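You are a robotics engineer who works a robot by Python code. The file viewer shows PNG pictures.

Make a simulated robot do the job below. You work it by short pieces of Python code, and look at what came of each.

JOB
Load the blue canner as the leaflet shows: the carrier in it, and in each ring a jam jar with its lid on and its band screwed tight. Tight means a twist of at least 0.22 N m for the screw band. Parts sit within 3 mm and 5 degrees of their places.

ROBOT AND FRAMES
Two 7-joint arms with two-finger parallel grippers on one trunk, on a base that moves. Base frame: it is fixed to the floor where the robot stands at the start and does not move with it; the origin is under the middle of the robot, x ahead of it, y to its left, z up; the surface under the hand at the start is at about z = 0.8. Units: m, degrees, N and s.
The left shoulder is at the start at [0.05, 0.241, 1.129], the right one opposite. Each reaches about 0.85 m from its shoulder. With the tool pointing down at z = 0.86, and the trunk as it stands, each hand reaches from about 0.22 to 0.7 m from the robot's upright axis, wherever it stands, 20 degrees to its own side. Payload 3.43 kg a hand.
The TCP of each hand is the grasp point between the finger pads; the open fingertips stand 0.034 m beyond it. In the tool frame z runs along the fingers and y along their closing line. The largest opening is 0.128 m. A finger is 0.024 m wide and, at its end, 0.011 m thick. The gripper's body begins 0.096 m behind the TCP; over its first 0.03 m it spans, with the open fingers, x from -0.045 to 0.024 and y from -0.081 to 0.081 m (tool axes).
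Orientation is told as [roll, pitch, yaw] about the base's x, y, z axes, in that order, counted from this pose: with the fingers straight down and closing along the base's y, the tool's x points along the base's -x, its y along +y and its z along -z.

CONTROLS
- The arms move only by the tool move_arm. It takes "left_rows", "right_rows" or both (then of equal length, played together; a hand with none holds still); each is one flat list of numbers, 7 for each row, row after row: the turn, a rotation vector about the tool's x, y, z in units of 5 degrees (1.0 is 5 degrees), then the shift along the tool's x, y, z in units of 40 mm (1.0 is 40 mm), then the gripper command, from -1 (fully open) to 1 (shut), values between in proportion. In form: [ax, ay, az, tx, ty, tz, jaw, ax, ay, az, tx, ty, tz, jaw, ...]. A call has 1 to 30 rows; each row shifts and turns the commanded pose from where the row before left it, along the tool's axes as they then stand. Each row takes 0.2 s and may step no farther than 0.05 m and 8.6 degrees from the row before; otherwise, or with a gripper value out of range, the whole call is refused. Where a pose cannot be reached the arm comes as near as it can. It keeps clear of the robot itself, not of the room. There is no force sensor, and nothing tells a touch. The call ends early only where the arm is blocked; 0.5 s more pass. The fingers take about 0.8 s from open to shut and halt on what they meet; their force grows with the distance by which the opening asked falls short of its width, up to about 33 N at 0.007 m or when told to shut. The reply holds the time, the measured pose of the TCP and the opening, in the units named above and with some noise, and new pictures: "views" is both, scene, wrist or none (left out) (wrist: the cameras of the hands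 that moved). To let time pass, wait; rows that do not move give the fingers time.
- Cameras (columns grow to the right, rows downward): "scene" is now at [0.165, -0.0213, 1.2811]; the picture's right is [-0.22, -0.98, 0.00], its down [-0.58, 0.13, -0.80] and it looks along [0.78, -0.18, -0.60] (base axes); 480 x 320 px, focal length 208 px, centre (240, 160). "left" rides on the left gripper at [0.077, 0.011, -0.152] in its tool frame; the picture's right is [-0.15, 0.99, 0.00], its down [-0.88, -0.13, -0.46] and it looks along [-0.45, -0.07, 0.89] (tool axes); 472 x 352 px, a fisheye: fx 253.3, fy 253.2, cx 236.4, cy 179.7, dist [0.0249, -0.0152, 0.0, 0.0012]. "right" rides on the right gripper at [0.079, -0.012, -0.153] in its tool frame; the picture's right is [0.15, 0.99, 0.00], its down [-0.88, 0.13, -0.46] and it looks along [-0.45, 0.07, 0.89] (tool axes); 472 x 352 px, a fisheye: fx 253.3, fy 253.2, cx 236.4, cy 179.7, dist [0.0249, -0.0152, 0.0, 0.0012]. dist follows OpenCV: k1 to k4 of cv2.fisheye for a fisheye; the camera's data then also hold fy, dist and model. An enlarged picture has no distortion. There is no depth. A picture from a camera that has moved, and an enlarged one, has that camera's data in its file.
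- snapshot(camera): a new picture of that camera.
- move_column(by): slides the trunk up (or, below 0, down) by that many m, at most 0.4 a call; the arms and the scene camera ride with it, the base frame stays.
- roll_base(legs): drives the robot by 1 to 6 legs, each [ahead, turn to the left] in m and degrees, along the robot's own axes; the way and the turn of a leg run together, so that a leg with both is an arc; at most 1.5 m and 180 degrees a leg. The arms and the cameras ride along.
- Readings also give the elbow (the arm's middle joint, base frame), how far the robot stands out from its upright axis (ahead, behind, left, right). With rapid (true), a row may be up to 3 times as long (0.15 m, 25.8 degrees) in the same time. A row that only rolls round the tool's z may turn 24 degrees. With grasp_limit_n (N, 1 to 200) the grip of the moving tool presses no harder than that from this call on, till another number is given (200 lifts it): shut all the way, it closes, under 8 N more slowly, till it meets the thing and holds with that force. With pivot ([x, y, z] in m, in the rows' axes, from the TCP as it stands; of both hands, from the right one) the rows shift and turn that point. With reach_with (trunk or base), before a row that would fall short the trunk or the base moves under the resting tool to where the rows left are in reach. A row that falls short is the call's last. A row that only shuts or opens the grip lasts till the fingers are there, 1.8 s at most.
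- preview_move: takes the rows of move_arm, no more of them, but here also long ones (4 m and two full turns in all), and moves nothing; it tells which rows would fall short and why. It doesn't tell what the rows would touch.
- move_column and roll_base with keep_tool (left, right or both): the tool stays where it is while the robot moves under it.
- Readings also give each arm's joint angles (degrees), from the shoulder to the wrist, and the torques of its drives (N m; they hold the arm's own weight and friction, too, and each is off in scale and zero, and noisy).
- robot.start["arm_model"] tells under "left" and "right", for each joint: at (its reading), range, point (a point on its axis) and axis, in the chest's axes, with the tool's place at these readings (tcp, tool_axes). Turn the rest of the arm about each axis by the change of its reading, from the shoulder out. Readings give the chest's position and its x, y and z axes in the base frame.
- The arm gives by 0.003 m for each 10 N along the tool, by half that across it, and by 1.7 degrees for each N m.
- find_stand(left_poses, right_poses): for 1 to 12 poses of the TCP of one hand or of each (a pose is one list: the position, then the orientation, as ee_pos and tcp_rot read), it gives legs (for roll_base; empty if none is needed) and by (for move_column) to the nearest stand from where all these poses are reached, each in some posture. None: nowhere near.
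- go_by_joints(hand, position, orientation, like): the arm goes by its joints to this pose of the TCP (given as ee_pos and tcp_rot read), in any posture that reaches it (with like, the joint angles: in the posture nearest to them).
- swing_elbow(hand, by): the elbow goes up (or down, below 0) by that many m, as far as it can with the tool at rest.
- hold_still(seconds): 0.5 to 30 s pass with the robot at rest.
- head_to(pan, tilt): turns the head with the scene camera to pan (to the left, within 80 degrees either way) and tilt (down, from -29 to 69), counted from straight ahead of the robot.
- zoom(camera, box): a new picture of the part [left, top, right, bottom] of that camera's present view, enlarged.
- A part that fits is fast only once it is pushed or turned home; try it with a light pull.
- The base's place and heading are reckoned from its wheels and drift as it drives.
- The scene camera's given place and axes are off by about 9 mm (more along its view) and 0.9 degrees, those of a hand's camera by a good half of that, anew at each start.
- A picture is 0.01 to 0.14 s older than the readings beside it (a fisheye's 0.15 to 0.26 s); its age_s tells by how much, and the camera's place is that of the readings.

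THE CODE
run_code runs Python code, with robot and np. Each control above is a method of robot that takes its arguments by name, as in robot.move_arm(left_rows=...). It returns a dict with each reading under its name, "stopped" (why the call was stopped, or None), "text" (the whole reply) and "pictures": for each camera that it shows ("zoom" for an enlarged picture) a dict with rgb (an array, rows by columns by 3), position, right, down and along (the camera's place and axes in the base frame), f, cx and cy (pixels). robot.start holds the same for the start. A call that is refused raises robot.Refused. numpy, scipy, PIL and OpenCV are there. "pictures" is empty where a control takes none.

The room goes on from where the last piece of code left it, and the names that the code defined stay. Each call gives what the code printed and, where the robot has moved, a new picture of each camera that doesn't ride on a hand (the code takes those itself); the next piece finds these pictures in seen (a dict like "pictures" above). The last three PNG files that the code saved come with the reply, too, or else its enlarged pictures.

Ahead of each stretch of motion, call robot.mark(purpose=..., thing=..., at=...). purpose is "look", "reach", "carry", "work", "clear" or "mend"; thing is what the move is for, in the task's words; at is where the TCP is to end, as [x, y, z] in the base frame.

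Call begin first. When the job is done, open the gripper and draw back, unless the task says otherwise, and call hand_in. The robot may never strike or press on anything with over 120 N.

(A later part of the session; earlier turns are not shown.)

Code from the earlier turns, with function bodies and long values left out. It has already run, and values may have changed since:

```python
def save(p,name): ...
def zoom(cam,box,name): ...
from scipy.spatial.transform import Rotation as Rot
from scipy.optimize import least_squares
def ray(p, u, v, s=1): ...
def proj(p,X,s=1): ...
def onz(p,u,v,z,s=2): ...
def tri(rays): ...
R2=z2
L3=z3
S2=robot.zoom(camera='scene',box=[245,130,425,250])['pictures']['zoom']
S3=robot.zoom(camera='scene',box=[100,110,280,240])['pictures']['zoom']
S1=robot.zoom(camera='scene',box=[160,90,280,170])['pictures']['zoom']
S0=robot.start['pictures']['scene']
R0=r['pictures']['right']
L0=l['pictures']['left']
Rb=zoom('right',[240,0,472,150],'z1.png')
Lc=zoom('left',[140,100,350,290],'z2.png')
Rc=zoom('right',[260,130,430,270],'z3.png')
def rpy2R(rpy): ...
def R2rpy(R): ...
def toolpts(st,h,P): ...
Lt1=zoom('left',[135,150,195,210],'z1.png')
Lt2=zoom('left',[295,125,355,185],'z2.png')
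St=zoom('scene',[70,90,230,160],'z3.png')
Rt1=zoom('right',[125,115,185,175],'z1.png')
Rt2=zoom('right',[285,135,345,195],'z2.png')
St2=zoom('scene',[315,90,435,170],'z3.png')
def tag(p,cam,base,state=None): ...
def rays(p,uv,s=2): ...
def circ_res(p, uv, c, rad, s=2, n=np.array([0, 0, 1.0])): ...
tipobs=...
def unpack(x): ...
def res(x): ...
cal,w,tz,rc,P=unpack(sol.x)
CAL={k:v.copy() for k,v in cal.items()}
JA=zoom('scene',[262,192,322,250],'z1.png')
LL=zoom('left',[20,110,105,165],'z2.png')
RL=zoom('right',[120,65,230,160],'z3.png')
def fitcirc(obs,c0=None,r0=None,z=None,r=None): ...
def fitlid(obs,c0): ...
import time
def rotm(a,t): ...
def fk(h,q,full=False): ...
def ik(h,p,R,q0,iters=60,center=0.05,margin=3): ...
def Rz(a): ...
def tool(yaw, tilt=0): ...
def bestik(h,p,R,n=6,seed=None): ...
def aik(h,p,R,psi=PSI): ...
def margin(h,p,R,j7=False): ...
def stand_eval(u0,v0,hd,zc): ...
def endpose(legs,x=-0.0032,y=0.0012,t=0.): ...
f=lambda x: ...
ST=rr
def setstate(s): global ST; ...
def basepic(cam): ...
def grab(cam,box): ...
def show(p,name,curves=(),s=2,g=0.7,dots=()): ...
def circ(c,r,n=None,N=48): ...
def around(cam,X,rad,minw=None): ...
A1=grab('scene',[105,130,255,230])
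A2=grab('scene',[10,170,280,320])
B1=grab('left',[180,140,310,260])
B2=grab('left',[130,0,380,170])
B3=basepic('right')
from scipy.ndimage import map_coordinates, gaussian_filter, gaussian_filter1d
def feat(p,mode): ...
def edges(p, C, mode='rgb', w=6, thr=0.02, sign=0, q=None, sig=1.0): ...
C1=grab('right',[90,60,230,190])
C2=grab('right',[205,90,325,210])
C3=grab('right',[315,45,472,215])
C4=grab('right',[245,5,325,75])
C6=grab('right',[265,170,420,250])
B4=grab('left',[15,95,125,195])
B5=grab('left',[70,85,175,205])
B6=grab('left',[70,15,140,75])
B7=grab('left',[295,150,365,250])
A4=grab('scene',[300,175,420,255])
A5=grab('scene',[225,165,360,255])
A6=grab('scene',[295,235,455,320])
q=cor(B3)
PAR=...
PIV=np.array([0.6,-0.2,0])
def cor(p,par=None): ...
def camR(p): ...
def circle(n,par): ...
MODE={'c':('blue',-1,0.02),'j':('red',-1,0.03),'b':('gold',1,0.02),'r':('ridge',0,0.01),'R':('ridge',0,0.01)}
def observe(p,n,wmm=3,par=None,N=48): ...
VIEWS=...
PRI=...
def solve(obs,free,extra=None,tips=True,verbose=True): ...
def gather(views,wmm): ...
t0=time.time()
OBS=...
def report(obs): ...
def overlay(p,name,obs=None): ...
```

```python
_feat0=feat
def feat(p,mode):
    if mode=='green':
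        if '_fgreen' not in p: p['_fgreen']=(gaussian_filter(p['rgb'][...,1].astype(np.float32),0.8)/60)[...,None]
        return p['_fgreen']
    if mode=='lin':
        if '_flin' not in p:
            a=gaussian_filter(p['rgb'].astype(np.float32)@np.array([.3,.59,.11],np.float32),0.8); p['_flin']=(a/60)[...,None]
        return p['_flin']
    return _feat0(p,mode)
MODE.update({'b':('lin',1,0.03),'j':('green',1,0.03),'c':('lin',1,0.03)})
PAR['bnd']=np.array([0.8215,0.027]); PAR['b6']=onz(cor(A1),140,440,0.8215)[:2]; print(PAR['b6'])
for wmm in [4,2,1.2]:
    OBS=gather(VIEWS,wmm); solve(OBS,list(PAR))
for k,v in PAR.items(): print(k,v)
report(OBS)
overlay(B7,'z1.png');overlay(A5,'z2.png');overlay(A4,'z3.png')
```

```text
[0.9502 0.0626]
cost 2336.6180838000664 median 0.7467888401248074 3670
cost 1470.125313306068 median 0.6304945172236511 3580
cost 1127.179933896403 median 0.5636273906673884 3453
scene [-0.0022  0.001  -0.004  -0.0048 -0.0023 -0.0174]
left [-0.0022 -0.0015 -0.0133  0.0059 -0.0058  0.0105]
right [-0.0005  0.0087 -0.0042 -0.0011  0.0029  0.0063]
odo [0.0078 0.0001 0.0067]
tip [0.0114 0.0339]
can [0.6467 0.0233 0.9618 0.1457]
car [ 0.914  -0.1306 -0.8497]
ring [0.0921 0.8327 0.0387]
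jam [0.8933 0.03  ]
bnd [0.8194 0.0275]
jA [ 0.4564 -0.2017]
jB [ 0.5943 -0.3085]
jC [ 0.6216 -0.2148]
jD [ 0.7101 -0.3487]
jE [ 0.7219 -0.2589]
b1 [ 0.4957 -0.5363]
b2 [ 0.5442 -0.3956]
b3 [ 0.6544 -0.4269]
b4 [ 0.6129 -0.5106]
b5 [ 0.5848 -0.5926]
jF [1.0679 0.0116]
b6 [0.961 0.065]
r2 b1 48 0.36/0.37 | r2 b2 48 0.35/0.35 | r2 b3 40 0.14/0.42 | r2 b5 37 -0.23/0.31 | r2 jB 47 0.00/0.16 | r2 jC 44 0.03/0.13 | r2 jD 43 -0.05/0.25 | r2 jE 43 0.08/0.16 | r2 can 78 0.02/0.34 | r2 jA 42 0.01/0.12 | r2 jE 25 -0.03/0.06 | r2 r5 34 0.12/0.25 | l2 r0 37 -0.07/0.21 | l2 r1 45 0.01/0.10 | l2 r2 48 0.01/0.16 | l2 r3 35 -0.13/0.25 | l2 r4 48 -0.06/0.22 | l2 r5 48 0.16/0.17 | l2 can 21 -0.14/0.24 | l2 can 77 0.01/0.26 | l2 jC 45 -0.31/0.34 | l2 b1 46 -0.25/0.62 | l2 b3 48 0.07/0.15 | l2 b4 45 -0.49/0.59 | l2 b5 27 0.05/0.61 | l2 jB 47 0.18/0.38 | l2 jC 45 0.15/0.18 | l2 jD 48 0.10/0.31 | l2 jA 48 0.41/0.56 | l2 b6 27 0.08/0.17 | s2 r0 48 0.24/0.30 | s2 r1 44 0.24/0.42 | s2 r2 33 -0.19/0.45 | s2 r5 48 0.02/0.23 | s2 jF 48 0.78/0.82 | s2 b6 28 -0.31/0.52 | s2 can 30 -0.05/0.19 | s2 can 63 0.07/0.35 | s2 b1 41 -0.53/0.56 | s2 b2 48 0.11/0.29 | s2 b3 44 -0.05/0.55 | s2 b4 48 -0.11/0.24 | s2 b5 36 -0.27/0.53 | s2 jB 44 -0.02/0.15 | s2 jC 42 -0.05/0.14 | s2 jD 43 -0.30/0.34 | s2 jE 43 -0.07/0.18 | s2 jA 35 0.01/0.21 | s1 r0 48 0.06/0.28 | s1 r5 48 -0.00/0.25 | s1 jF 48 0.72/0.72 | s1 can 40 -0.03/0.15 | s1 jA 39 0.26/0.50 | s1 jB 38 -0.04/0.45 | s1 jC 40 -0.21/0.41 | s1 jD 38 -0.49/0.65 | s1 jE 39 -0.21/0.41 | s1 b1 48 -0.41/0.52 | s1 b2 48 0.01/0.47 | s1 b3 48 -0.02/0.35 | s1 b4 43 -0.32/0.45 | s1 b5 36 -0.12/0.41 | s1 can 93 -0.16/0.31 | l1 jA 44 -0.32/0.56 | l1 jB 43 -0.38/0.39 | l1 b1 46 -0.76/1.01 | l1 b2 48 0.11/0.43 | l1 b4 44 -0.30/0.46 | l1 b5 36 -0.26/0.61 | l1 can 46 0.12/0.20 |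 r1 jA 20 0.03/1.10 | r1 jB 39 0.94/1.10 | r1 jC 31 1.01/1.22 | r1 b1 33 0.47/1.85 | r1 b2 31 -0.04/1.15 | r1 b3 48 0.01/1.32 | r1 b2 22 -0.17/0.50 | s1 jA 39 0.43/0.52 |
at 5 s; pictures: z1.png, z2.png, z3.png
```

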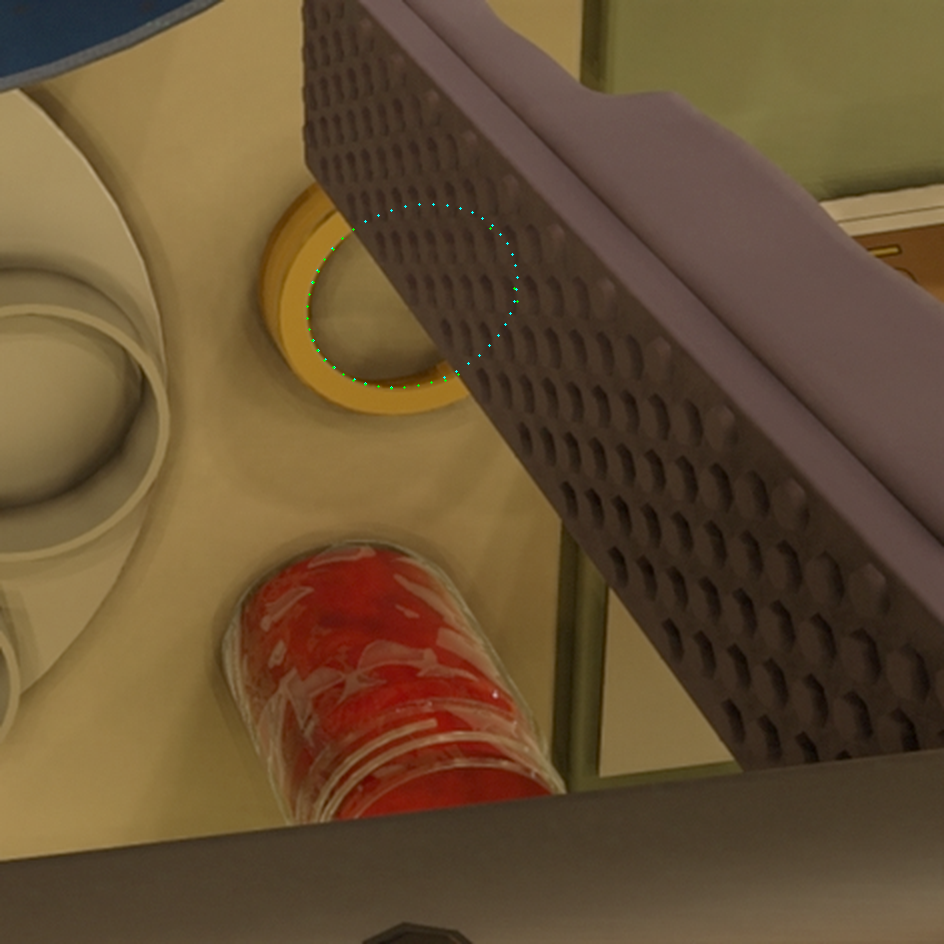

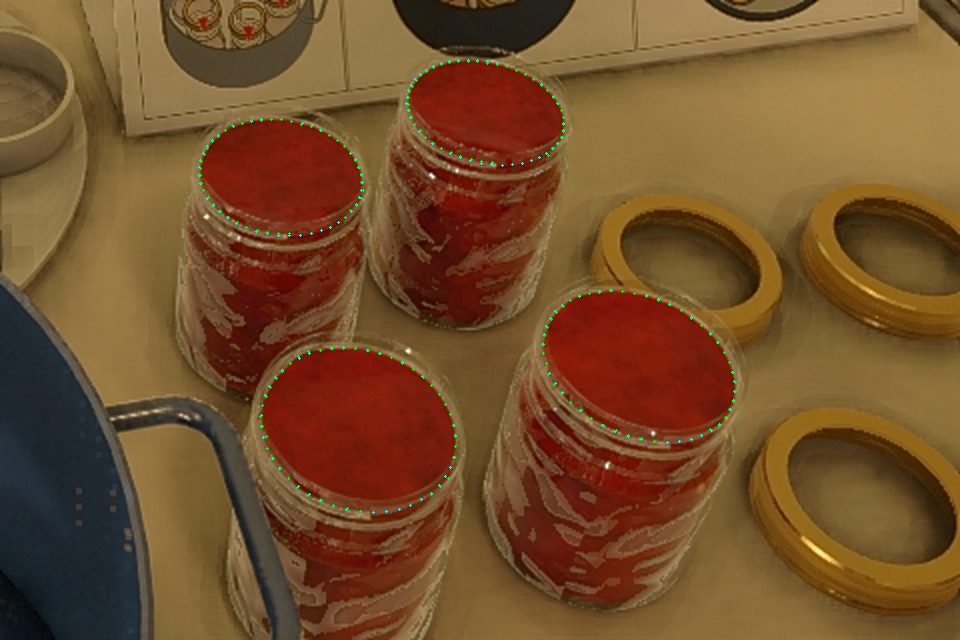

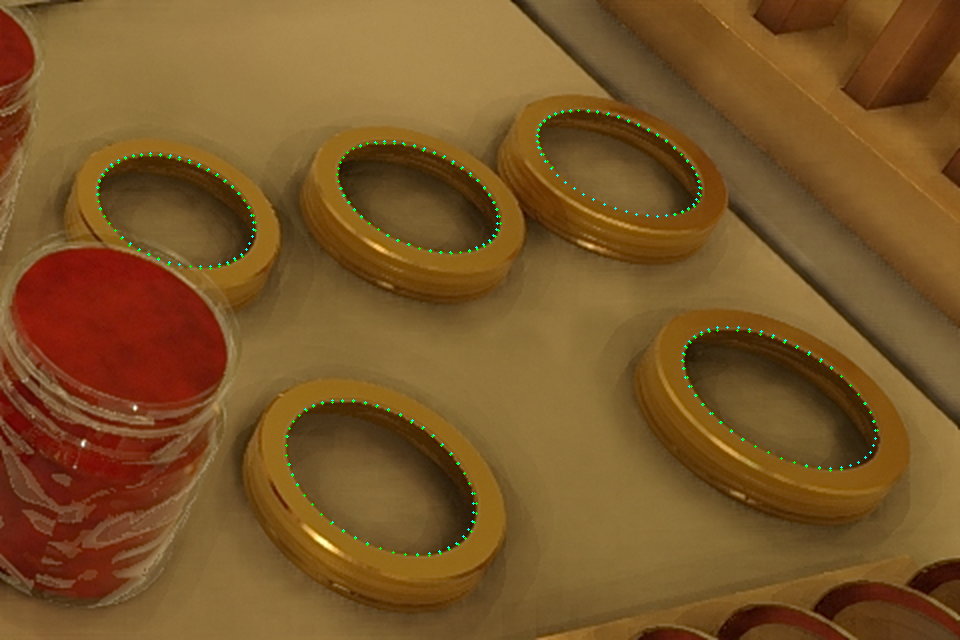

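```python
for i in range(4):
    s=robot.hold_still(seconds=0.5)
    pl=robot.snapshot(camera='left')['pictures']['left']; pr=robot.snapshot(camera='right')['pictures']['right']; ps=robot.snapshot(camera='scene')['pictures']['scene']
    print(s['left_ee_pos'],s['left_tcp_rot'],s['right_ee_pos'],s['right_tcp_rot'],s['chest position'],s['robot x, y, heading'],s['right_joint angles'],s['right_joint torques'])
    print('   ',pl['position'],pl['along'],pr['position'],pr['along'],ps['position'],ps['along'])
print(B3['position'],B3['along'])
```

```text
[0.703, -0.0368, 1.1644] [-0.2, 0.0, -19.1] [0.548, -0.3075, 1.1614] [0.0, 0.0, -19.1] [0.2764, 0.0717, 1.1288] [0.2743, 0.0712, -19.4] [-16.0, 139.1, 40.2, 99.2, -41.4, 94.4, -143.9] [8.51, 6.64, 5.64, -6.09, 0.09, 0.05, -0.18]
    [ 0.6352 -0.002   1.3157] [ 0.4066 -0.209  -0.8894] [ 0.4694 -0.2927  1.3144] [ 0.4478 -0.0848 -0.8901] [ 0.426  -0.0031  1.2811] [ 0.6822 -0.4218 -0.5972]
[0.703, -0.0368, 1.1644] [-0.1, 0.0, -19.1] [0.548, -0.3075, 1.1615] [0.0, 0.0, -19.1] [0.2764, 0.0718, 1.1289] [0.2743, 0.0712, -19.4] [-16.0, 139.1, 40.2, 99.2, -41.4, 94.4, -143.9] [8.38, 6.19, 5.7, -6.09, 0.06, 0.07, -0.16]
    [ 0.6351 -0.002   1.3158] [ 0.4067 -0.209  -0.8894] [ 0.4694 -0.2927  1.3144] [ 0.4479 -0.0848 -0.89  ] [ 0.426  -0.0031  1.2811] [ 0.6822 -0.4218 -0.5972]
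[0.703, -0.0368, 1.1644] [-0.1, 0.0, -19.1] [0.548, -0.3075, 1.1615] [0.0, 0.0, -19.1] [0.2764, 0.0718, 1.1289] [0.2743, 0.0712, -19.4] [-16.0, 139.1, 40.2, 99.2, -41.4, 94.4, -143.9] [8.77, 6.42, 5.72, -6.07, 0.05, 0.09, -0.19]
    [ 0.6351 -0.002   1.3158] [ 0.4067 -0.209  -0.8894] [ 0.4694 -0.2927  1.3144] [ 0.4479 -0.0848 -0.89  ] [ 0.426  -0.0031  1.2811] [ 0.6822 -0.4218 -0.5972]
[0.703, -0.0368, 1.1644] [-0.1, 0.0, -19.1] [0.548, -0.3075, 1.1615] [0.0, 0.0, -19.1] [0.2764, 0.0718, 1.1289] [0.2743, 0.0712, -19.4] [-16.0, 139.1, 40.2, 99.2, -41.4, 94.4, -143.9] [8.58, 6.41, 5.58, -6.05, 0.08, 0.09, -0.25]
    [ 0.6351 -0.002   1.3158] [ 0.4067 -0.209  -0.8894] [ 0.4694 -0.2927  1.3144] [ 0.4479 -0.0847 -0.89  ] [ 0.426  -0.0031  1.2811] [ 0.6822 -0.4218 -0.5972]
[ 0.4695 -0.2927  1.3144] [ 0.4479 -0.0844 -0.8901]
at 7 s; pictures: scene
```

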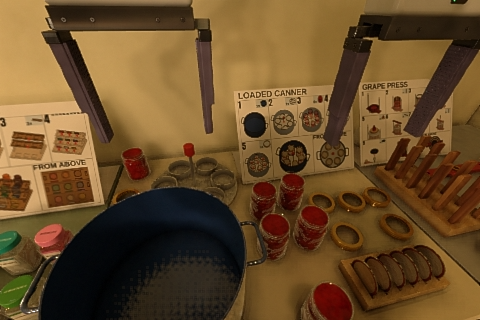

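```python
setstate(s)
h1=tri([ray(cor(B2),125,455,2),ray(cor(A2),843,440,2),ray(cor(C3),200,473,2)]); h2=tri([ray(cor(B2),173,621,2),ray(cor(A2),822,297,2),ray(cor(C3),148,612,2)])
h3=tri([ray(cor(B2),775,328,2),ray(cor(A2),103,603,2)]); h4=tri([ray(cor(B2),765,517,2),ray(cor(A2),175,412,2)])
print(h1,h2,h3,h4)
d=(h3[0]+h4[0]-h1[0]-h2[0]); print('handles',np.degrees(np.arctan2(d[1],d[0])),(h1[0]+h2[0]+h3[0]+h4[0])/4)
zz=h1[0][2]
for a,b in [((125,455),(775,328)),((173,621),(765,517))]:
    d=onz(cor(B2),*b,zz)-onz(cor(B2),*a,zz); print(np.degrees(np.arctan2(d[1],d[0])))
print('carrier ring angle',np.degrees(PAR['car'][2])+120)
print('plate',fitcirc([(B1,[(66,420),(85,310),(150,210),(235,138),(760,183),(830,270),(858,370),(800,600),(180,665)]),(A1,[(846,370),(835,420),(795,480)])],c0=[.914,-.13,.807],r0=.14))
print('knob top',fitcirc([(B1,[(426,740),(440,780),(480,794),(520,778),(533,735)]),(A1,[(502,105),(515,87),(540,82),(562,88),(570,100)])],c0=[.914,-.13,.96],r0=.013))
print('knob bottom',fitcirc([(B1,[(427,680),(445,654),(475,646),(505,653),(526,678)]),(A1,[(510,155),(522,168),(545,172),(565,166),(576,150)])],c0=[.914,-.13,.935],r0=.013))
print('floor',fitcirc([(B2,[(430,197),(290,250),(205,440),(260,610),(430,702),(590,630),(658,430),(590,245)]),(C3,[(440,295),(500,400),(470,550),(380,665),(230,720)]),(A2,[(660,318),(760,370),(500,345),(330,520)])],c0=[.646,.023,.805],r0=.145))
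print('outer bottom',fitcirc([(C3,[(40,540),(70,420),(160,325),(290,266),(55,650)]),(Lc,[(480,182),(350,207),(250,285),(620,225),(700,320)]),(S3,[(450,611),(320,575),(600,575),(700,490)])],c0=[.646,.023,.805],r0=.145))
print('ring outer/inner', fitcirc([(B1,[(157,290),(285,409),(411,293),(285,180)])],z=0.8327),fitcirc([(B1,[(166,290),(285,400),(401,293),(285,189)])],z=0.8327))
K1=around('left',[0.914,-0.13,0.93],0.045); show(K1,'z1.png')
K2=around('scene',[0.914,-0.13,0.93],0.05); show(K2,'z2.png')
K3=around('scene',[0.594,-0.3085,0.87],0.06); show(K3,'z3.png')
```

```text
(array([ 0.5636, -0.1007,  0.9506]), array([0.0033, 0.0056, 0.0048])) (array([ 0.6307, -0.1259,  0.9549]), array([0.0053, 0.0054, 0.0038])) (array([0.6582, 0.1832, 0.9365]), array([0.0005, 0.0005])) (array([0.7326, 0.1599, 0.9415]), array([0.003, 0.003]))
handles 70.96617284641172 [0.6463 0.0291 0.9459]
71.55381417786474
71.51689317836643
carrier ring angle 71.3138579631349
plate (array([ 0.9162, -0.131 ,  0.806 ,  0.1386]), 0.76)
knob top (array([ 0.9128, -0.13  ,  0.9645,  0.0148]), 0.88)
knob bottom (array([ 0.9154, -0.131 ,  0.9346,  0.0145]), 0.5)
floor (array([0.6484, 0.0237, 0.8011, 0.1488]), 5.37)
outer bottom (array([0.6475, 0.0213, 0.8126, 0.1511]), 4.61)
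ring outer/inner (array([ 0.8239, -0.1484,  0.8327,  0.0402]), 0.13) (array([ 0.8237, -0.1484,  0.8327,  0.0371]), 0.01)
at 7 s; pictures: z1.png, z2.png, z3.png
```

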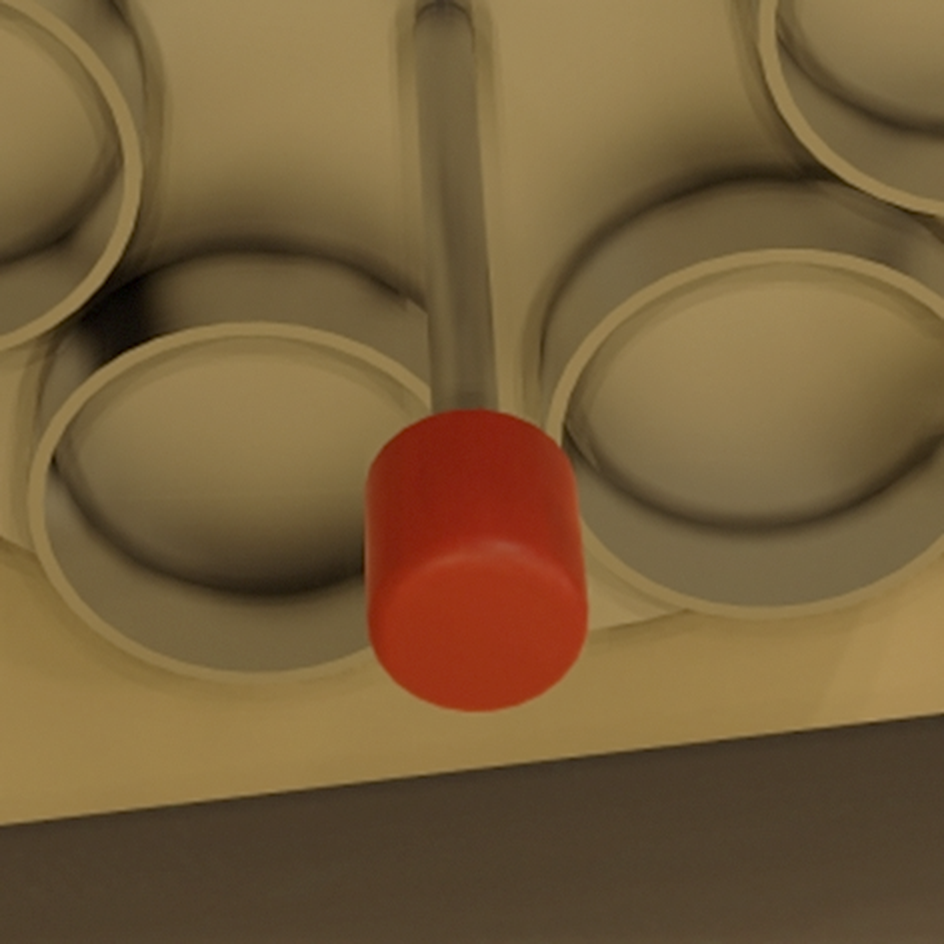

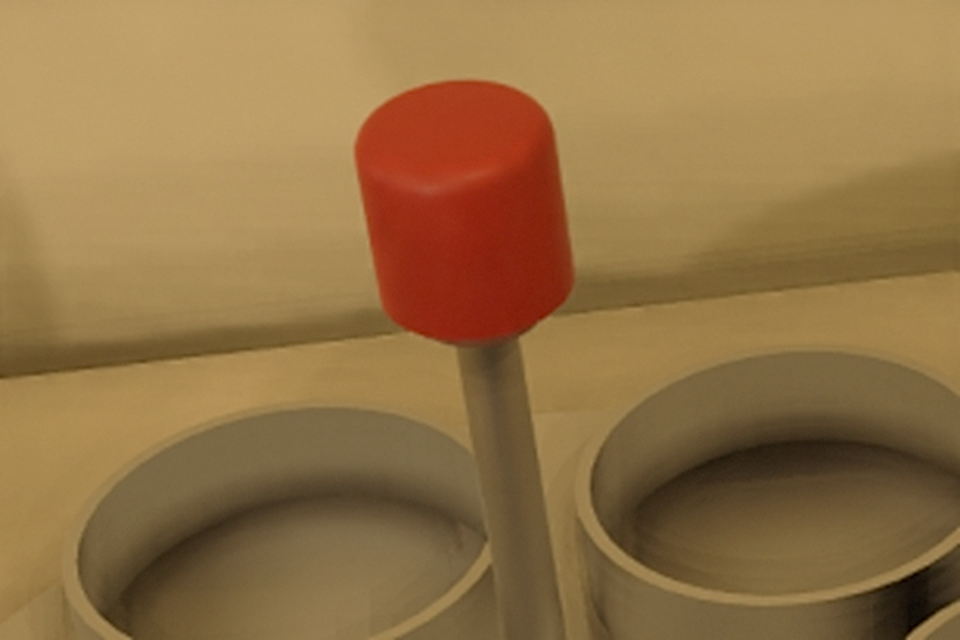

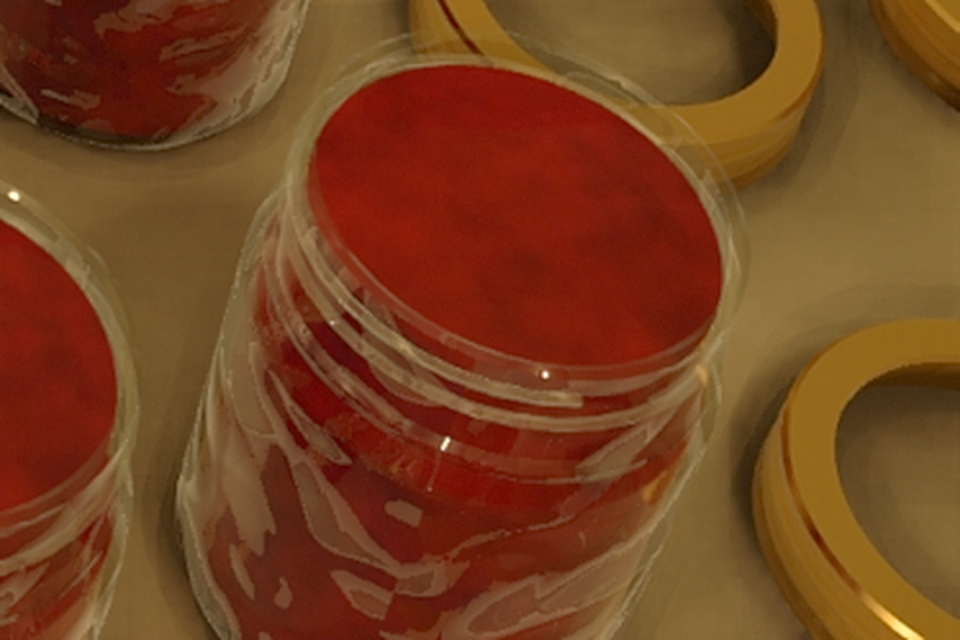

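```python
MNT={'left':(np.array([0.0768,0.0107,-0.1516]),None),'right':(np.array([0.0793,-0.0121,-0.153]),None)}
def meas(h,s=None):
    s=s or ST; return np.array(s[h+'_ee_pos']),rpy2R(s[h+'_tcp_rot'])
CMD={h:list(meas(h))+[0.128] for h in ('left','right')}
def slerp(Ra,Rb,t): return Ra@Rot.from_rotvec(t*Rot.from_matrix(Ra.T@Rb).as_rotvec()).as_matrix()
def mix(a,b,t): return (a[0]+(b[0]-a[0])*t,slerp(a[1],b[1],t),a[2]+(b[2]-a[2])*t)
def ang(Ra,Rb): return np.degrees(np.linalg.norm(Rot.from_matrix(Ra.T@Rb).as_rotvec()))
def plan(start,wps,v=0.042,w=7.5,acc=0.3,vend=0.25):
    # wps: (pos,R,opening,blend[,speed factor of the leg that ends here])
    W=[tuple(start[:3])]+[(np.array(x[0],float),x[1],x[2]) for x in wps]; bl=[0]+[x[3] if len(x)>3 else 0 for x in wps]; sp=[1]+[x[4] if len(x)>4 else 1 for x in wps]; bl[-1]=0
    dist=lambda a,b:max(np.linalg.norm(a[0]-b[0])/v,ang(a[1],b[1])/w,1e-6)
    D=[W[0]];S=[sp[1]]; prev=W[0]
    for i in range(1,len(W)):
        if bl[i]>0:
            a=mix(W[i],W[i-1],min(0.5,bl[i]/v/dist(W[i],W[i-1]))) ; b=mix(W[i],W[i+1],min(0.5,bl[i]/v/dist(W[i],W[i+1])))
        else: a=b=W[i]
        n=max(2,int(dist(prev,a)*12))
        for t in np.linspace(0,1,n+1)[1:]: D.append(mix(prev,a,t)); S.append(sp[i])
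        if bl[i]>0:
            for t in np.linspace(0,1,25)[1:]: D.append(mix(mix(a,W[i],t),mix(W[i],b,t),t)); S.append(sp[i]+(sp[i+1]-sp[i])*t)
        elif i<len(W)-1: S[-1]=min(S[-1],0.3)
        prev=b
    ds=np.array([dist(D[i],D[i+1]) for i in range(len(D)-1)]); S=np.array(S,float); S[0]=min(S[0],0.3); S[-1]=min(S[-1],vend)
    for i in range(1,len(S)): S[i]=min(S[i],np.sqrt(S[i-1]**2+2*acc*ds[i-1]))
    for i in range(len(S)-2,-1,-1): S[i]=min(S[i],np.sqrt(S[i+1]**2+2*acc*ds[i]))
    T=np.r_[0,np.cumsum(ds/((S[1:]+S[:-1])/2))]; N=max(1,int(np.ceil(T[-1]-1e-6))); out=[]
    for t in np.linspace(0,T[-1],N+1)[1:]:
        i=min(np.searchsorted(T,t,side='right')-1,len(D)-2); out.append(mix(D[i],D[i+1],min(1,(t-T[i])/max(T[i+1]-T[i],1e-12))))
    out[-1]=W[-1]
    return out
def torows(start,poses):
    rows=[]; p,R=start[0],start[1]
    for q,Q,o in poses:
        rows+=list(np.degrees(Rot.from_matrix(R.T@Q).as_rotvec())/5)+list(R.T@(q-p)/0.04)+[float(np.clip(1-2*o/0.128,-1,1))]; p,R=q,Q
    return [float(x) for x in rows]
def chest(s=None):
    s=s or ST; return np.array(s['chest position']),np.array(s['chest axes']).T
def margins(h,poses,j7=False):
    o,Rc_=chest(); return [margin(h,Rc_.T@(p[0]-o),Rc_.T@p[1],j7) for p in poses]
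def preview(h,poses,start=None):
    poses=list(poses)
    if len(poses)>30: poses=[poses[i] for i in np.unique(np.linspace(0,len(poses)-1,30).round().astype(int))]
    return robot.preview_move(**{h+'_rows':torows(start or CMD[h],poses)})['text']
LOG=[]
def run(left=None,right=None,quiet=False,**kw):
    P_={h:list(x) for h,x in (('left',left),('right',right)) if x is not None}; n=max(len(x) for x in P_.values())
    for h in P_: P_[h]+=[P_[h][-1]]*(n-len(P_[h]))
    k=int(np.ceil(n/30)); m=int(np.ceil(n/k))
    for i in range(0,n,m):
        s=robot.move_arm(views='none',**{h+'_rows':torows(CMD[h],P_[h][i:i+m]) for h in P_},**kw); setstate(s)
        for h in P_: CMD[h]=list(P_[h][i:i+m][-1])
        LOG.append((s,{h:list(CMD[h]) for h in CMD}))
        if s['stopped']: print('STOPPED',s['stopped'],s['text']); raise RuntimeError('stopped')
    if not quiet:
        for h in P_: status(h,n)
    return s
def status(h,n=0):
    p,R=meas(h); print(h,'t',ST['time_s'],'rows',n,'pos',p,'err mm',np.round((p-CMD[h][0])*1000,1),'rot err',np.round(np.degrees(Rot.from_matrix(R@CMD[h][1].T).as_rotvec()),2),'open',ST[h+'_opening'],'q',ST[h+'_joint angles'],'tq',ST[h+'_joint torques'],'chest',ST['chest position'])
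HD=-19.1
knob=np.array([0.914,-0.1306,0.950]); can=PAR['can'][:2].copy()
for yaw in [-20,-30,-40]:
  for tilt in [22,30,38]:
    R=tool(HD+yaw,tilt); g=knob-0.016*R[:,2]; d=np.r_[can-knob[:2],0]
    print(yaw,tilt,margins('left',[(g-0.06*R[:,2],R),(g,R),(g+[0,0,.19],R),(g+d+[0,0,.19],R),(g+d+[0,0,.003],R)],True))
```

```text
-20 22 [32, 28, -99, 28, 8]
-20 30 [39, 35, 26, 21, 1]
-20 38 [45, 40, 34, 13, -4]
-30 22 [33, 29, -99, 28, 8]
-30 30 [42, 37, 28, 20, 1]
-30 38 [49, 43, 37, 13, -4]
-40 22 [34, 30, -99, 28, 9]
-40 30 [43, 38, 28, 21, 2]
-40 38 [51, 44, 37, 14, -3]
at 7 s; pictures: none, as the robot has not moved
```

```python
for dz in [0,0.05]:
 for yaw in [-10,-30,-45,-60]:
  for tilt in [20,24,27,30]:
    R=tool(HD+yaw,tilt); g=knob-0.014*R[:,2]-[0,0,dz]; d=np.r_[can-knob[:2],0]
    print(dz,yaw,tilt,margins('left',[(g,R),(g+[0,0,.178],R),(g+d+[0,0,.178],R),(g+d+[0,0,.003],R)],True))
```

```text
0 -10 20 [24, -99, 27, 11]
0 -10 24 [28, 16, 25, 8]
0 -10 27 [30, 21, 22, 5]
0 -10 30 [32, 25, 20, 3]
0 -30 20 [27, -99, 28, 10]
0 -30 24 [31, 19, 24, 6]
0 -30 27 [34, 25, 21, 4]
0 -30 30 [37, 29, 18, 1]
0 -45 20 [27, -99, 29, 11]
0 -45 24 [32, -99, 25, 8]
0 -45 27 [35, 23, 22, 5]
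0 -45 30 [38, 28, 20, 3]
0 -60 20 [24, -99, 31, 13]
0 -60 24 [29, -99, 28, 11]
0 -60 27 [32, -99, 25, 9]
0 -60 30 [35, 18, 23, 7]
0.05 -10 20 [25, 15, 22, 10]
0.05 -10 24 [28, 22, 18, 7]
0.05 -10 27 [30, 25, 16, 4]
0.05 -10 30 [32, 28, 13, 2]
0.05 -30 20 [28, 18, 21, 9]
0.05 -30 24 [32, 25, 17, 5]
0.05 -30 27 [34, 29, 14, 3]
0.05 -30 30 [37, 33, 12, 1]
0.05 -45 20 [27, 12, 22, 10]
0.05 -45 24 [32, 25, 18, 7]
0.05 -45 27 [35, 29, 16, 4]
0.05 -45 30 [38, 33, 13, 2]
0.05 -60 20 [25, -99, 24, 12]
0.05 -60 24 [30, 12, 21, 10]
0.05 -60 27 [33, 25, 19, 8]
0.05 -60 30 [36, 29, 16, 6]
at 7 s; pictures: none, as the robot has not moved
```

```python
Rk=tool(HD-24,25); gk=knob-0.014*Rk[:,2]; dk=np.r_[can-knob[:2],0]
pre=gk-0.065*Rk[:,2]
p1=plan(CMD['left'],[(pre-0.05*Rk[:,2],Rk,0.075,0.04),(pre,Rk,0.065)])
p2=plan(p1[-1],[(gk,Rk,0.065),(gk+[0,0,.18],Rk,0,0.02),(gk+dk+[0,0,.18],Rk,0,0.02),(gk+dk+[0,0,.003],Rk,0)])
print(len(p1),len(p2)); print(preview('left',p1+p2))
```

```text
8 21
every row is in reach
at 7 s; pictures: scene
```

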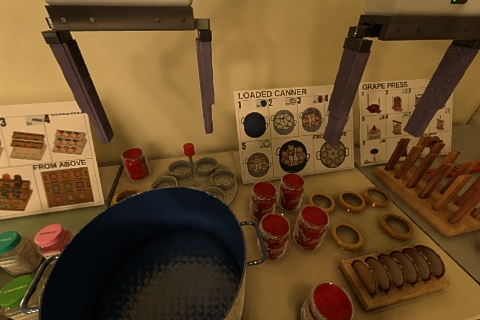

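```python
robot.mark(purpose='reach',thing='carrier',at=[float(x) for x in gk])
run(left=p1)
D1=grab('left',[120,40,360,260]); D2=around('left',[0.914,-0.13,0.95],0.03); D3=around('scene',[0.9,-0.12,0.98],0.09)
kc=[circ([.914,-.1306,.9645],.015),circ([.914,-.1306,.9345],.015)]
show(D1,'z1.png',[circ(*circle('r%d'%i,PAR)) for i in range(6)]+kc); show(basepic('left'),'z2.png'); show(D3,'z3.png',kc)
```

```text
left t 9.4 rows 8 pos [ 0.8894 -0.109   1.0244] err mm [-0.2 -1.2  2.8] rot err [0.13 0.01 0.34] open 0.0656 q [102.5, 13.4, -90.4, 65.0, 87.9, -75.5, 29.3] tq [14.88, 1.7, 7.2, -0.74, -0.17, 0.53, -0.08] chest [0.2764, 0.0718, 1.1292]
at 9 s; pictures: scene, z1.png, z2.png, z3.png
```

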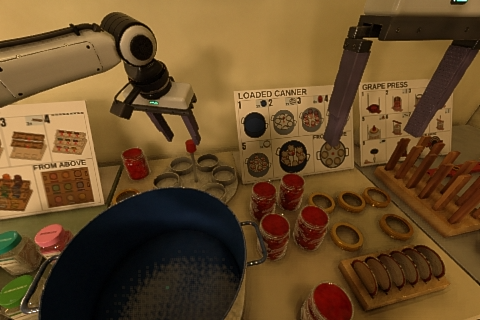

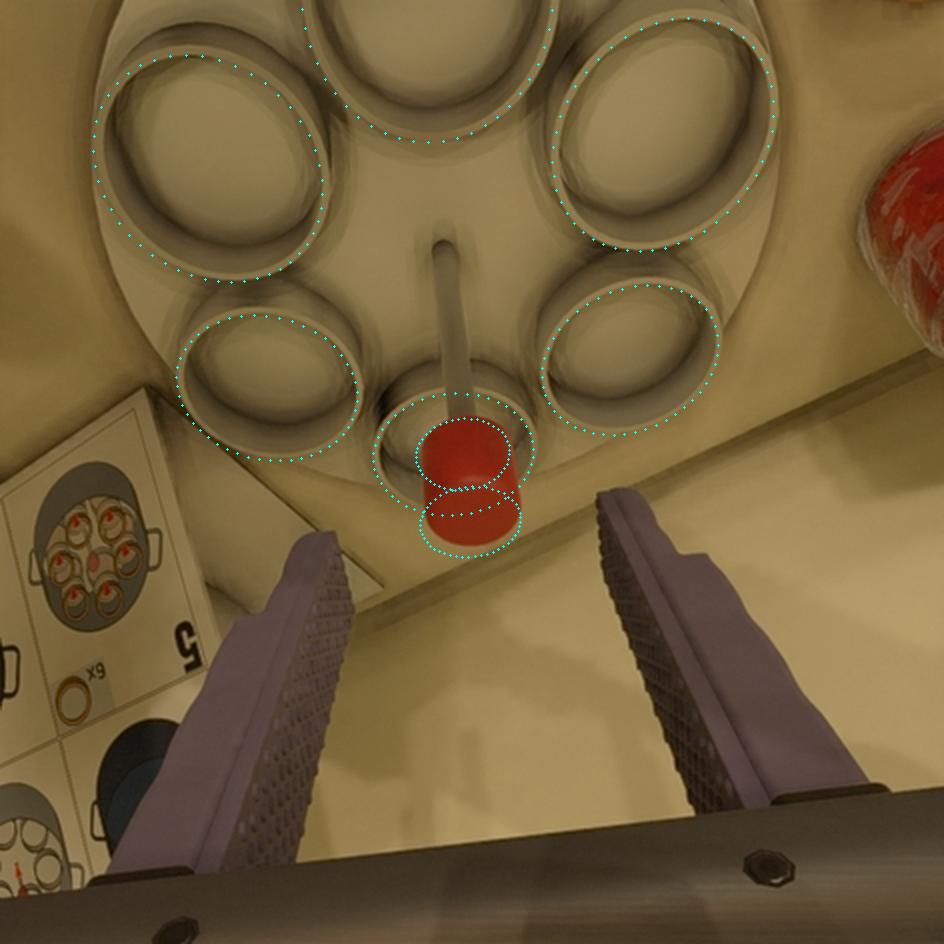

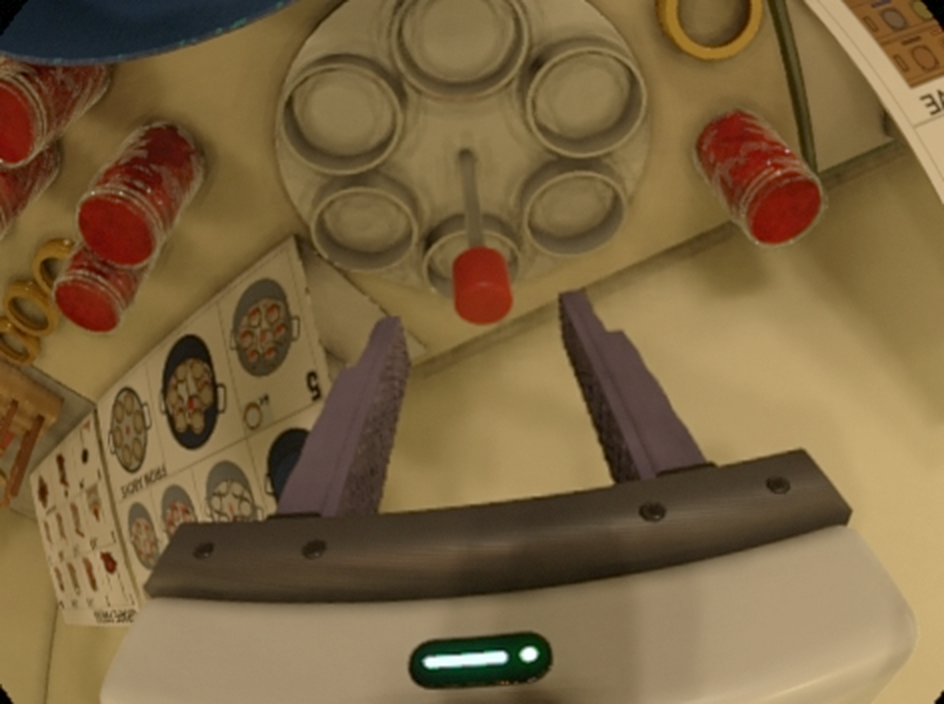

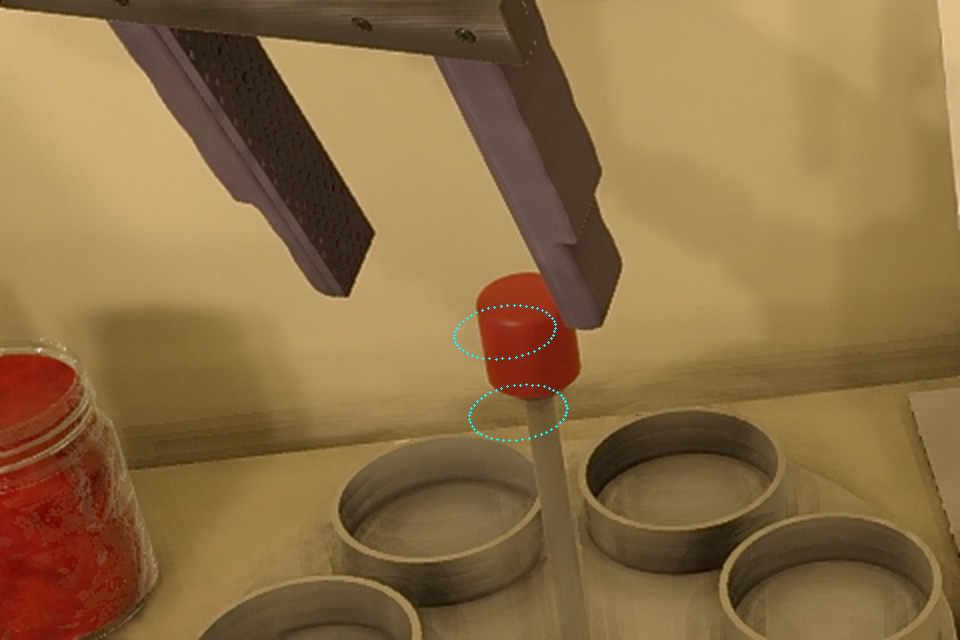

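```python
print(ST['text'])
for p in [A1,K2,D3,basepic('scene'),seen['scene']]: print(p['position'],p['right'],p['down'],p['along'],p['f'],p['cx'],p['cy'],p['age_s'])
D4=grab('scene',[105,130,255,230]); show(D4,'z1.png',[circ(*circle('r%d'%i,PAR)) for i in range(6)]+kc+[circ(*circle('can',PAR),N=200)])
show(basepic('scene'),'z2.png',[circ(*circle(n,PAR)) for n in ['jA','jB','jC','jD','jE','jF','b1','b2','b3','b4','b5']]+kc)
```

```text
time_s: 9.4
left_ee_pos: [0.8894, -0.109, 1.0244]
left_tcp_rot: [0.1, -24.9, -42.8]
left_opening: 0.0656
left_joint angles: [102.5, 13.4, -90.4, 65.0, 87.9, -75.5, 29.3]
left_joint torques: [14.88, 1.7, 7.2, -0.74, -0.17, 0.53, -0.08]
left_elbow: [0.7016, 0.235, 1.1942]
right_ee_pos: [0.5479, -0.3074, 1.1615]
right_tcp_rot: [0.0, -0.1, -19.1]
right_opening: 0.128
right_joint angles: [-16.0, 139.0, 40.2, 99.2, -41.4, 94.4, -143.9]
right_joint torques: [8.11, 7.14, 5.35, -6.51, 0.04, 0.11, -0.17]
right_elbow: [0.2589, -0.3849, 1.3582]
left joints allow a turn about the tool's z of: [200.0, -140.0]
trunk travel left (down, up): [-0.3, 0.101]
robot x, y, heading: [0.2743, 0.0712, -19.4]
stands out: [0.678, 0.28, 0.356, 0.509]
chest position: [0.2764, 0.0718, 1.1292]
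chest axes: [[0.945, -0.3271, 0.0001], [0.3271, 0.945, 0.0], [-0.0001, 0.0, 1.0]]
head pan, tilt: [-12.6, 36.7]
[ 0.426  -0.0031  1.2811] [-0.5257 -0.8507  0.    ] [-0.5082  0.3141 -0.8019] [ 0.6822 -0.4215 -0.5974] 664.8 432.0 96.0 0.047
[ 0.426  -0.0031  1.2811] [-0.5259 -0.8505  0.    ] [-0.508   0.3141 -0.8021] [ 0.6822 -0.4218 -0.5972] 1938.2 707.9 200.6 0.022
[ 0.4259 -0.003   1.2815] [-0.5259 -0.8505  0.    ] [-0.5079  0.3141 -0.8021] [ 0.6822 -0.4218 -0.5972] 955.2 489.7 231.7 0.041
[ 0.4259 -0.003   1.2815] [-0.5259 -0.8505  0.    ] [-0.5079  0.3141 -0.8021] [ 0.6822 -0.4218 -0.5972] 207.8 240.0 160.0 0.041
[ 0.4259 -0.003   1.2815] [-0.5259 -0.8505  0.    ] [-0.5079  0.3141 -0.8021] [ 0.6822 -0.4218 -0.5972] 207.8 240.0 160.0 0.041
at 9 s; pictures: z1.png, z2.png
```

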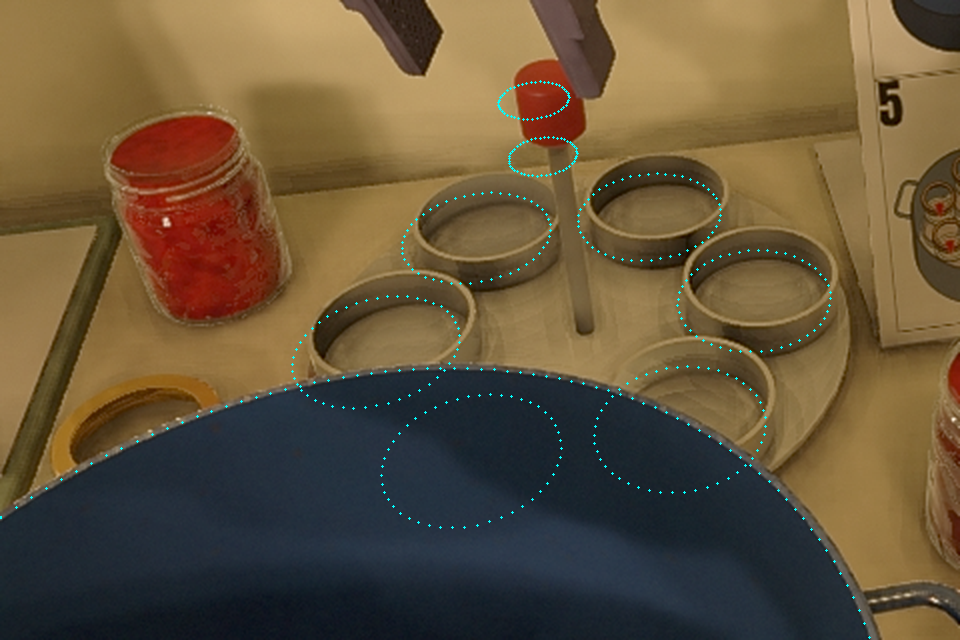

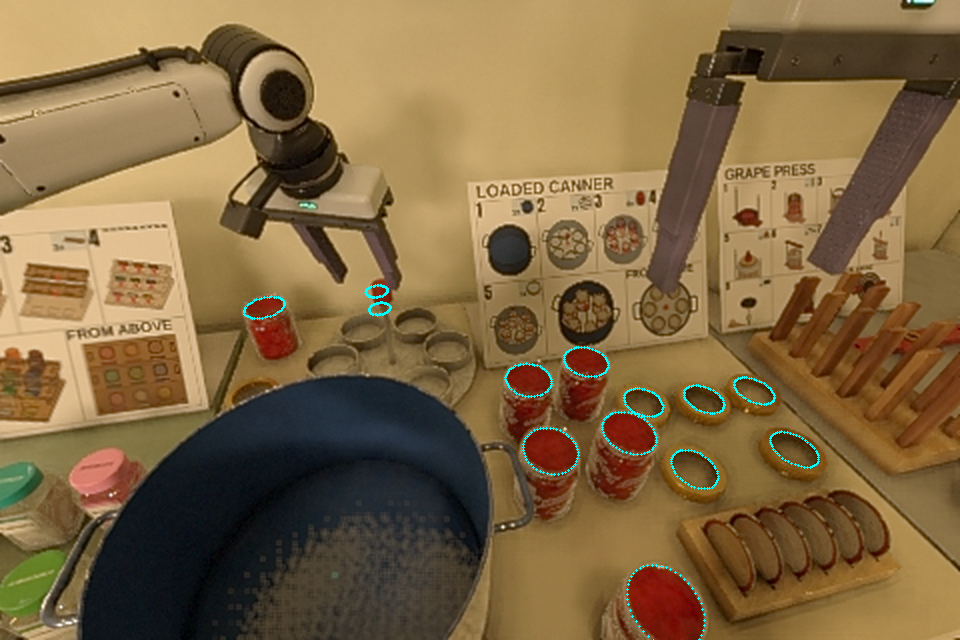

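```python
print('stem',tri([ray(cor(D1),444,250,2),ray(cor(D4),584,330,2)]))
print('D1 only',onz(cor(D1),444,250,0.808),'D4 only',onz(cor(D4),584,330,0.808))
D5=grab('right',[265,170,420,250]); show(D5,'z1.png',[circ(*circle('r%d'%i,PAR)) for i in range(6)]+[circ(*circle('jE',PAR))])
show(C6,'z2.png',[circ(*circle('r%d'%i,PAR)) for i in range(6)]+[circ(*circle('jE',PAR))])
D6=grab('left',[300,0,440,140]); show(D6,'z3.png',[circ(*circle(n,PAR)) for n in ['jF','b6','r1','r2']])
```

```text
stem (array([ 0.9096, -0.1295,  0.8261]), array([0.007, 0.007]))
D1 only [ 0.9147 -0.1291  0.808 ] D4 only [ 0.9327 -0.1421  0.808 ]
at 9 s; pictures: z1.png, z2.png, z3.png
```

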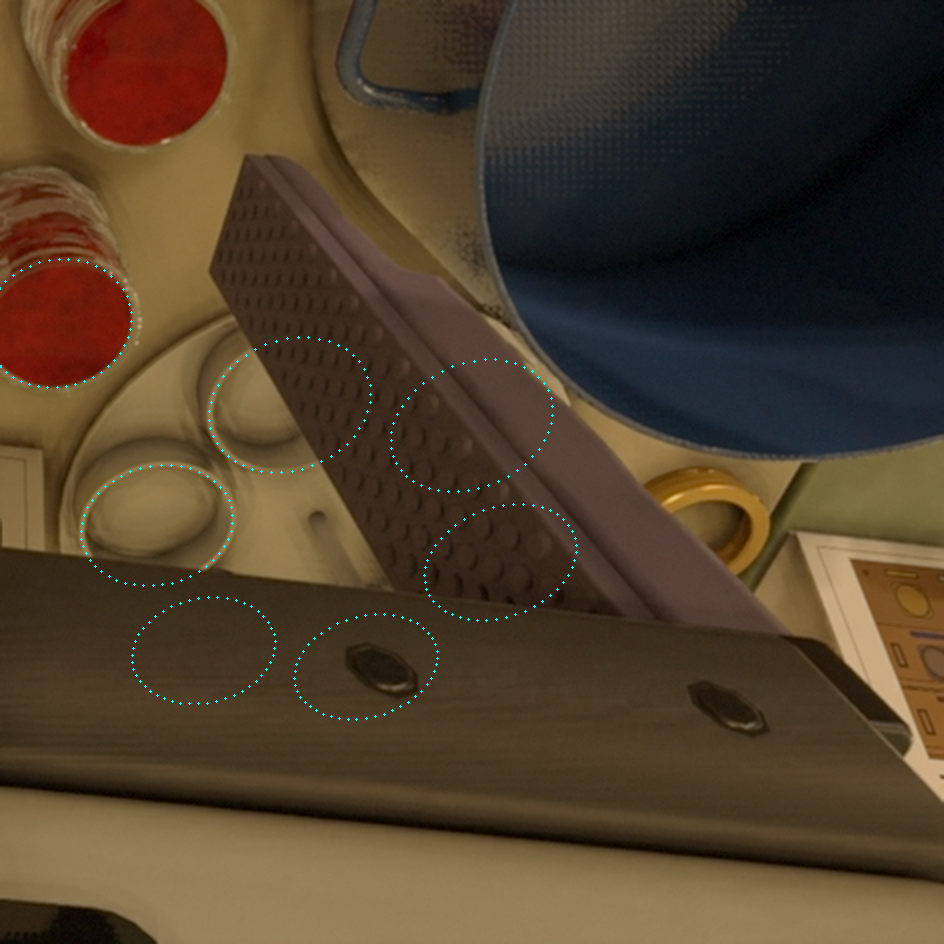

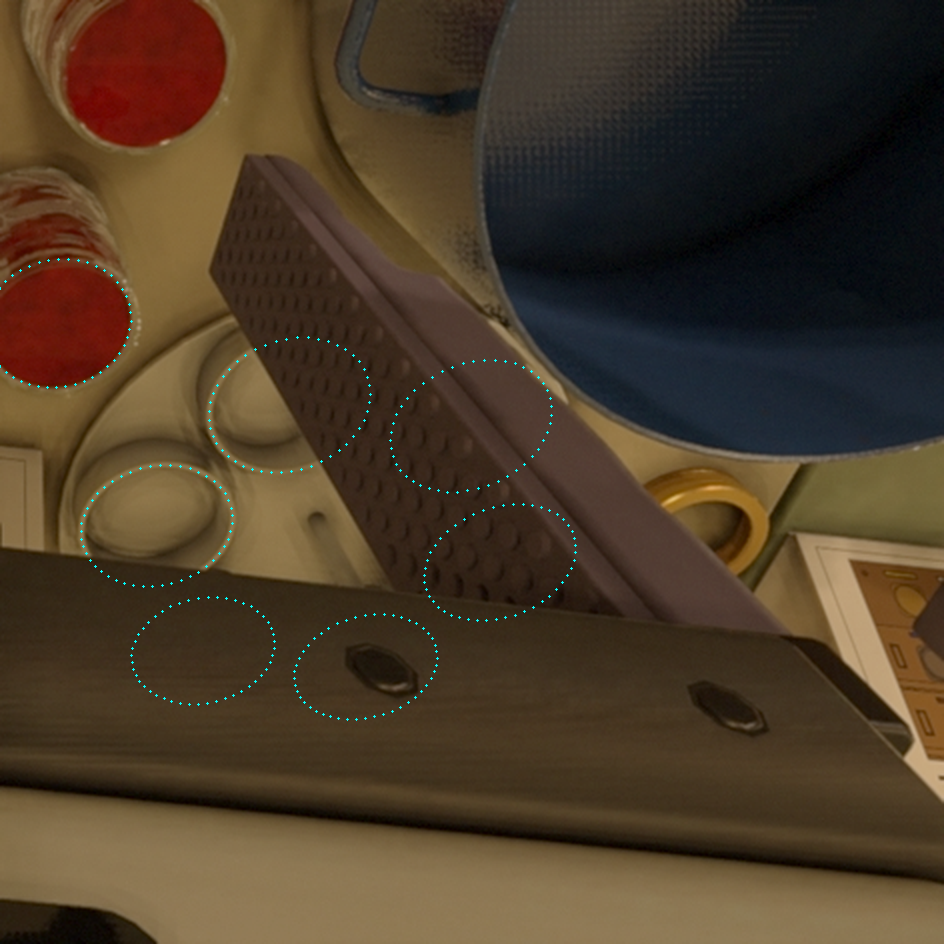

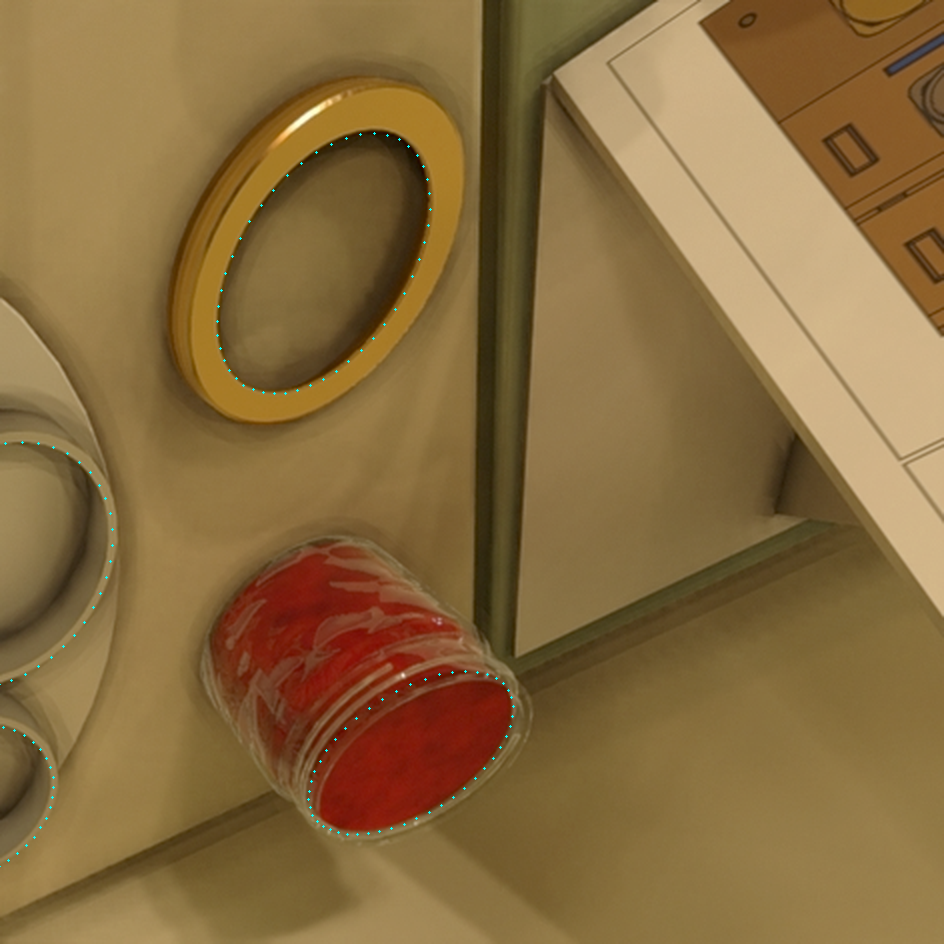

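```python
print(D1['age_s'],D5['age_s'],D4['age_s'])
s=robot.hold_still(seconds=0.6); setstate(s); status('left')
rings=[circ(*circle('r%d'%i,PAR)) for i in range(6)]
D7=grab('left',[120,10,360,230]); show(D7,'z1.png',rings+kc)
D8=grab('scene',[105,130,255,230]); show(D8,'z2.png',rings+kc)
D9=grab('right',[265,170,420,250]); show(D9,'z3.png',rings)
```

```text
0.231 0.213 0.041
left t 10.0 rows 0 pos [ 0.8897 -0.109   1.0243] err mm [ 0.1 -1.2  2.7] rot err [-0.   -0.13  0.34] open 0.0656 q [102.5, 13.5, -90.4, 65.1, 87.8, -75.4, 29.3] tq [15.2, 1.76, 6.97, -0.1, -0.05, 0.41, -0.15] chest [0.2764, 0.0717, 1.1292]
at 10 s; pictures: scene, z1.png, z2.png, z3.png
```

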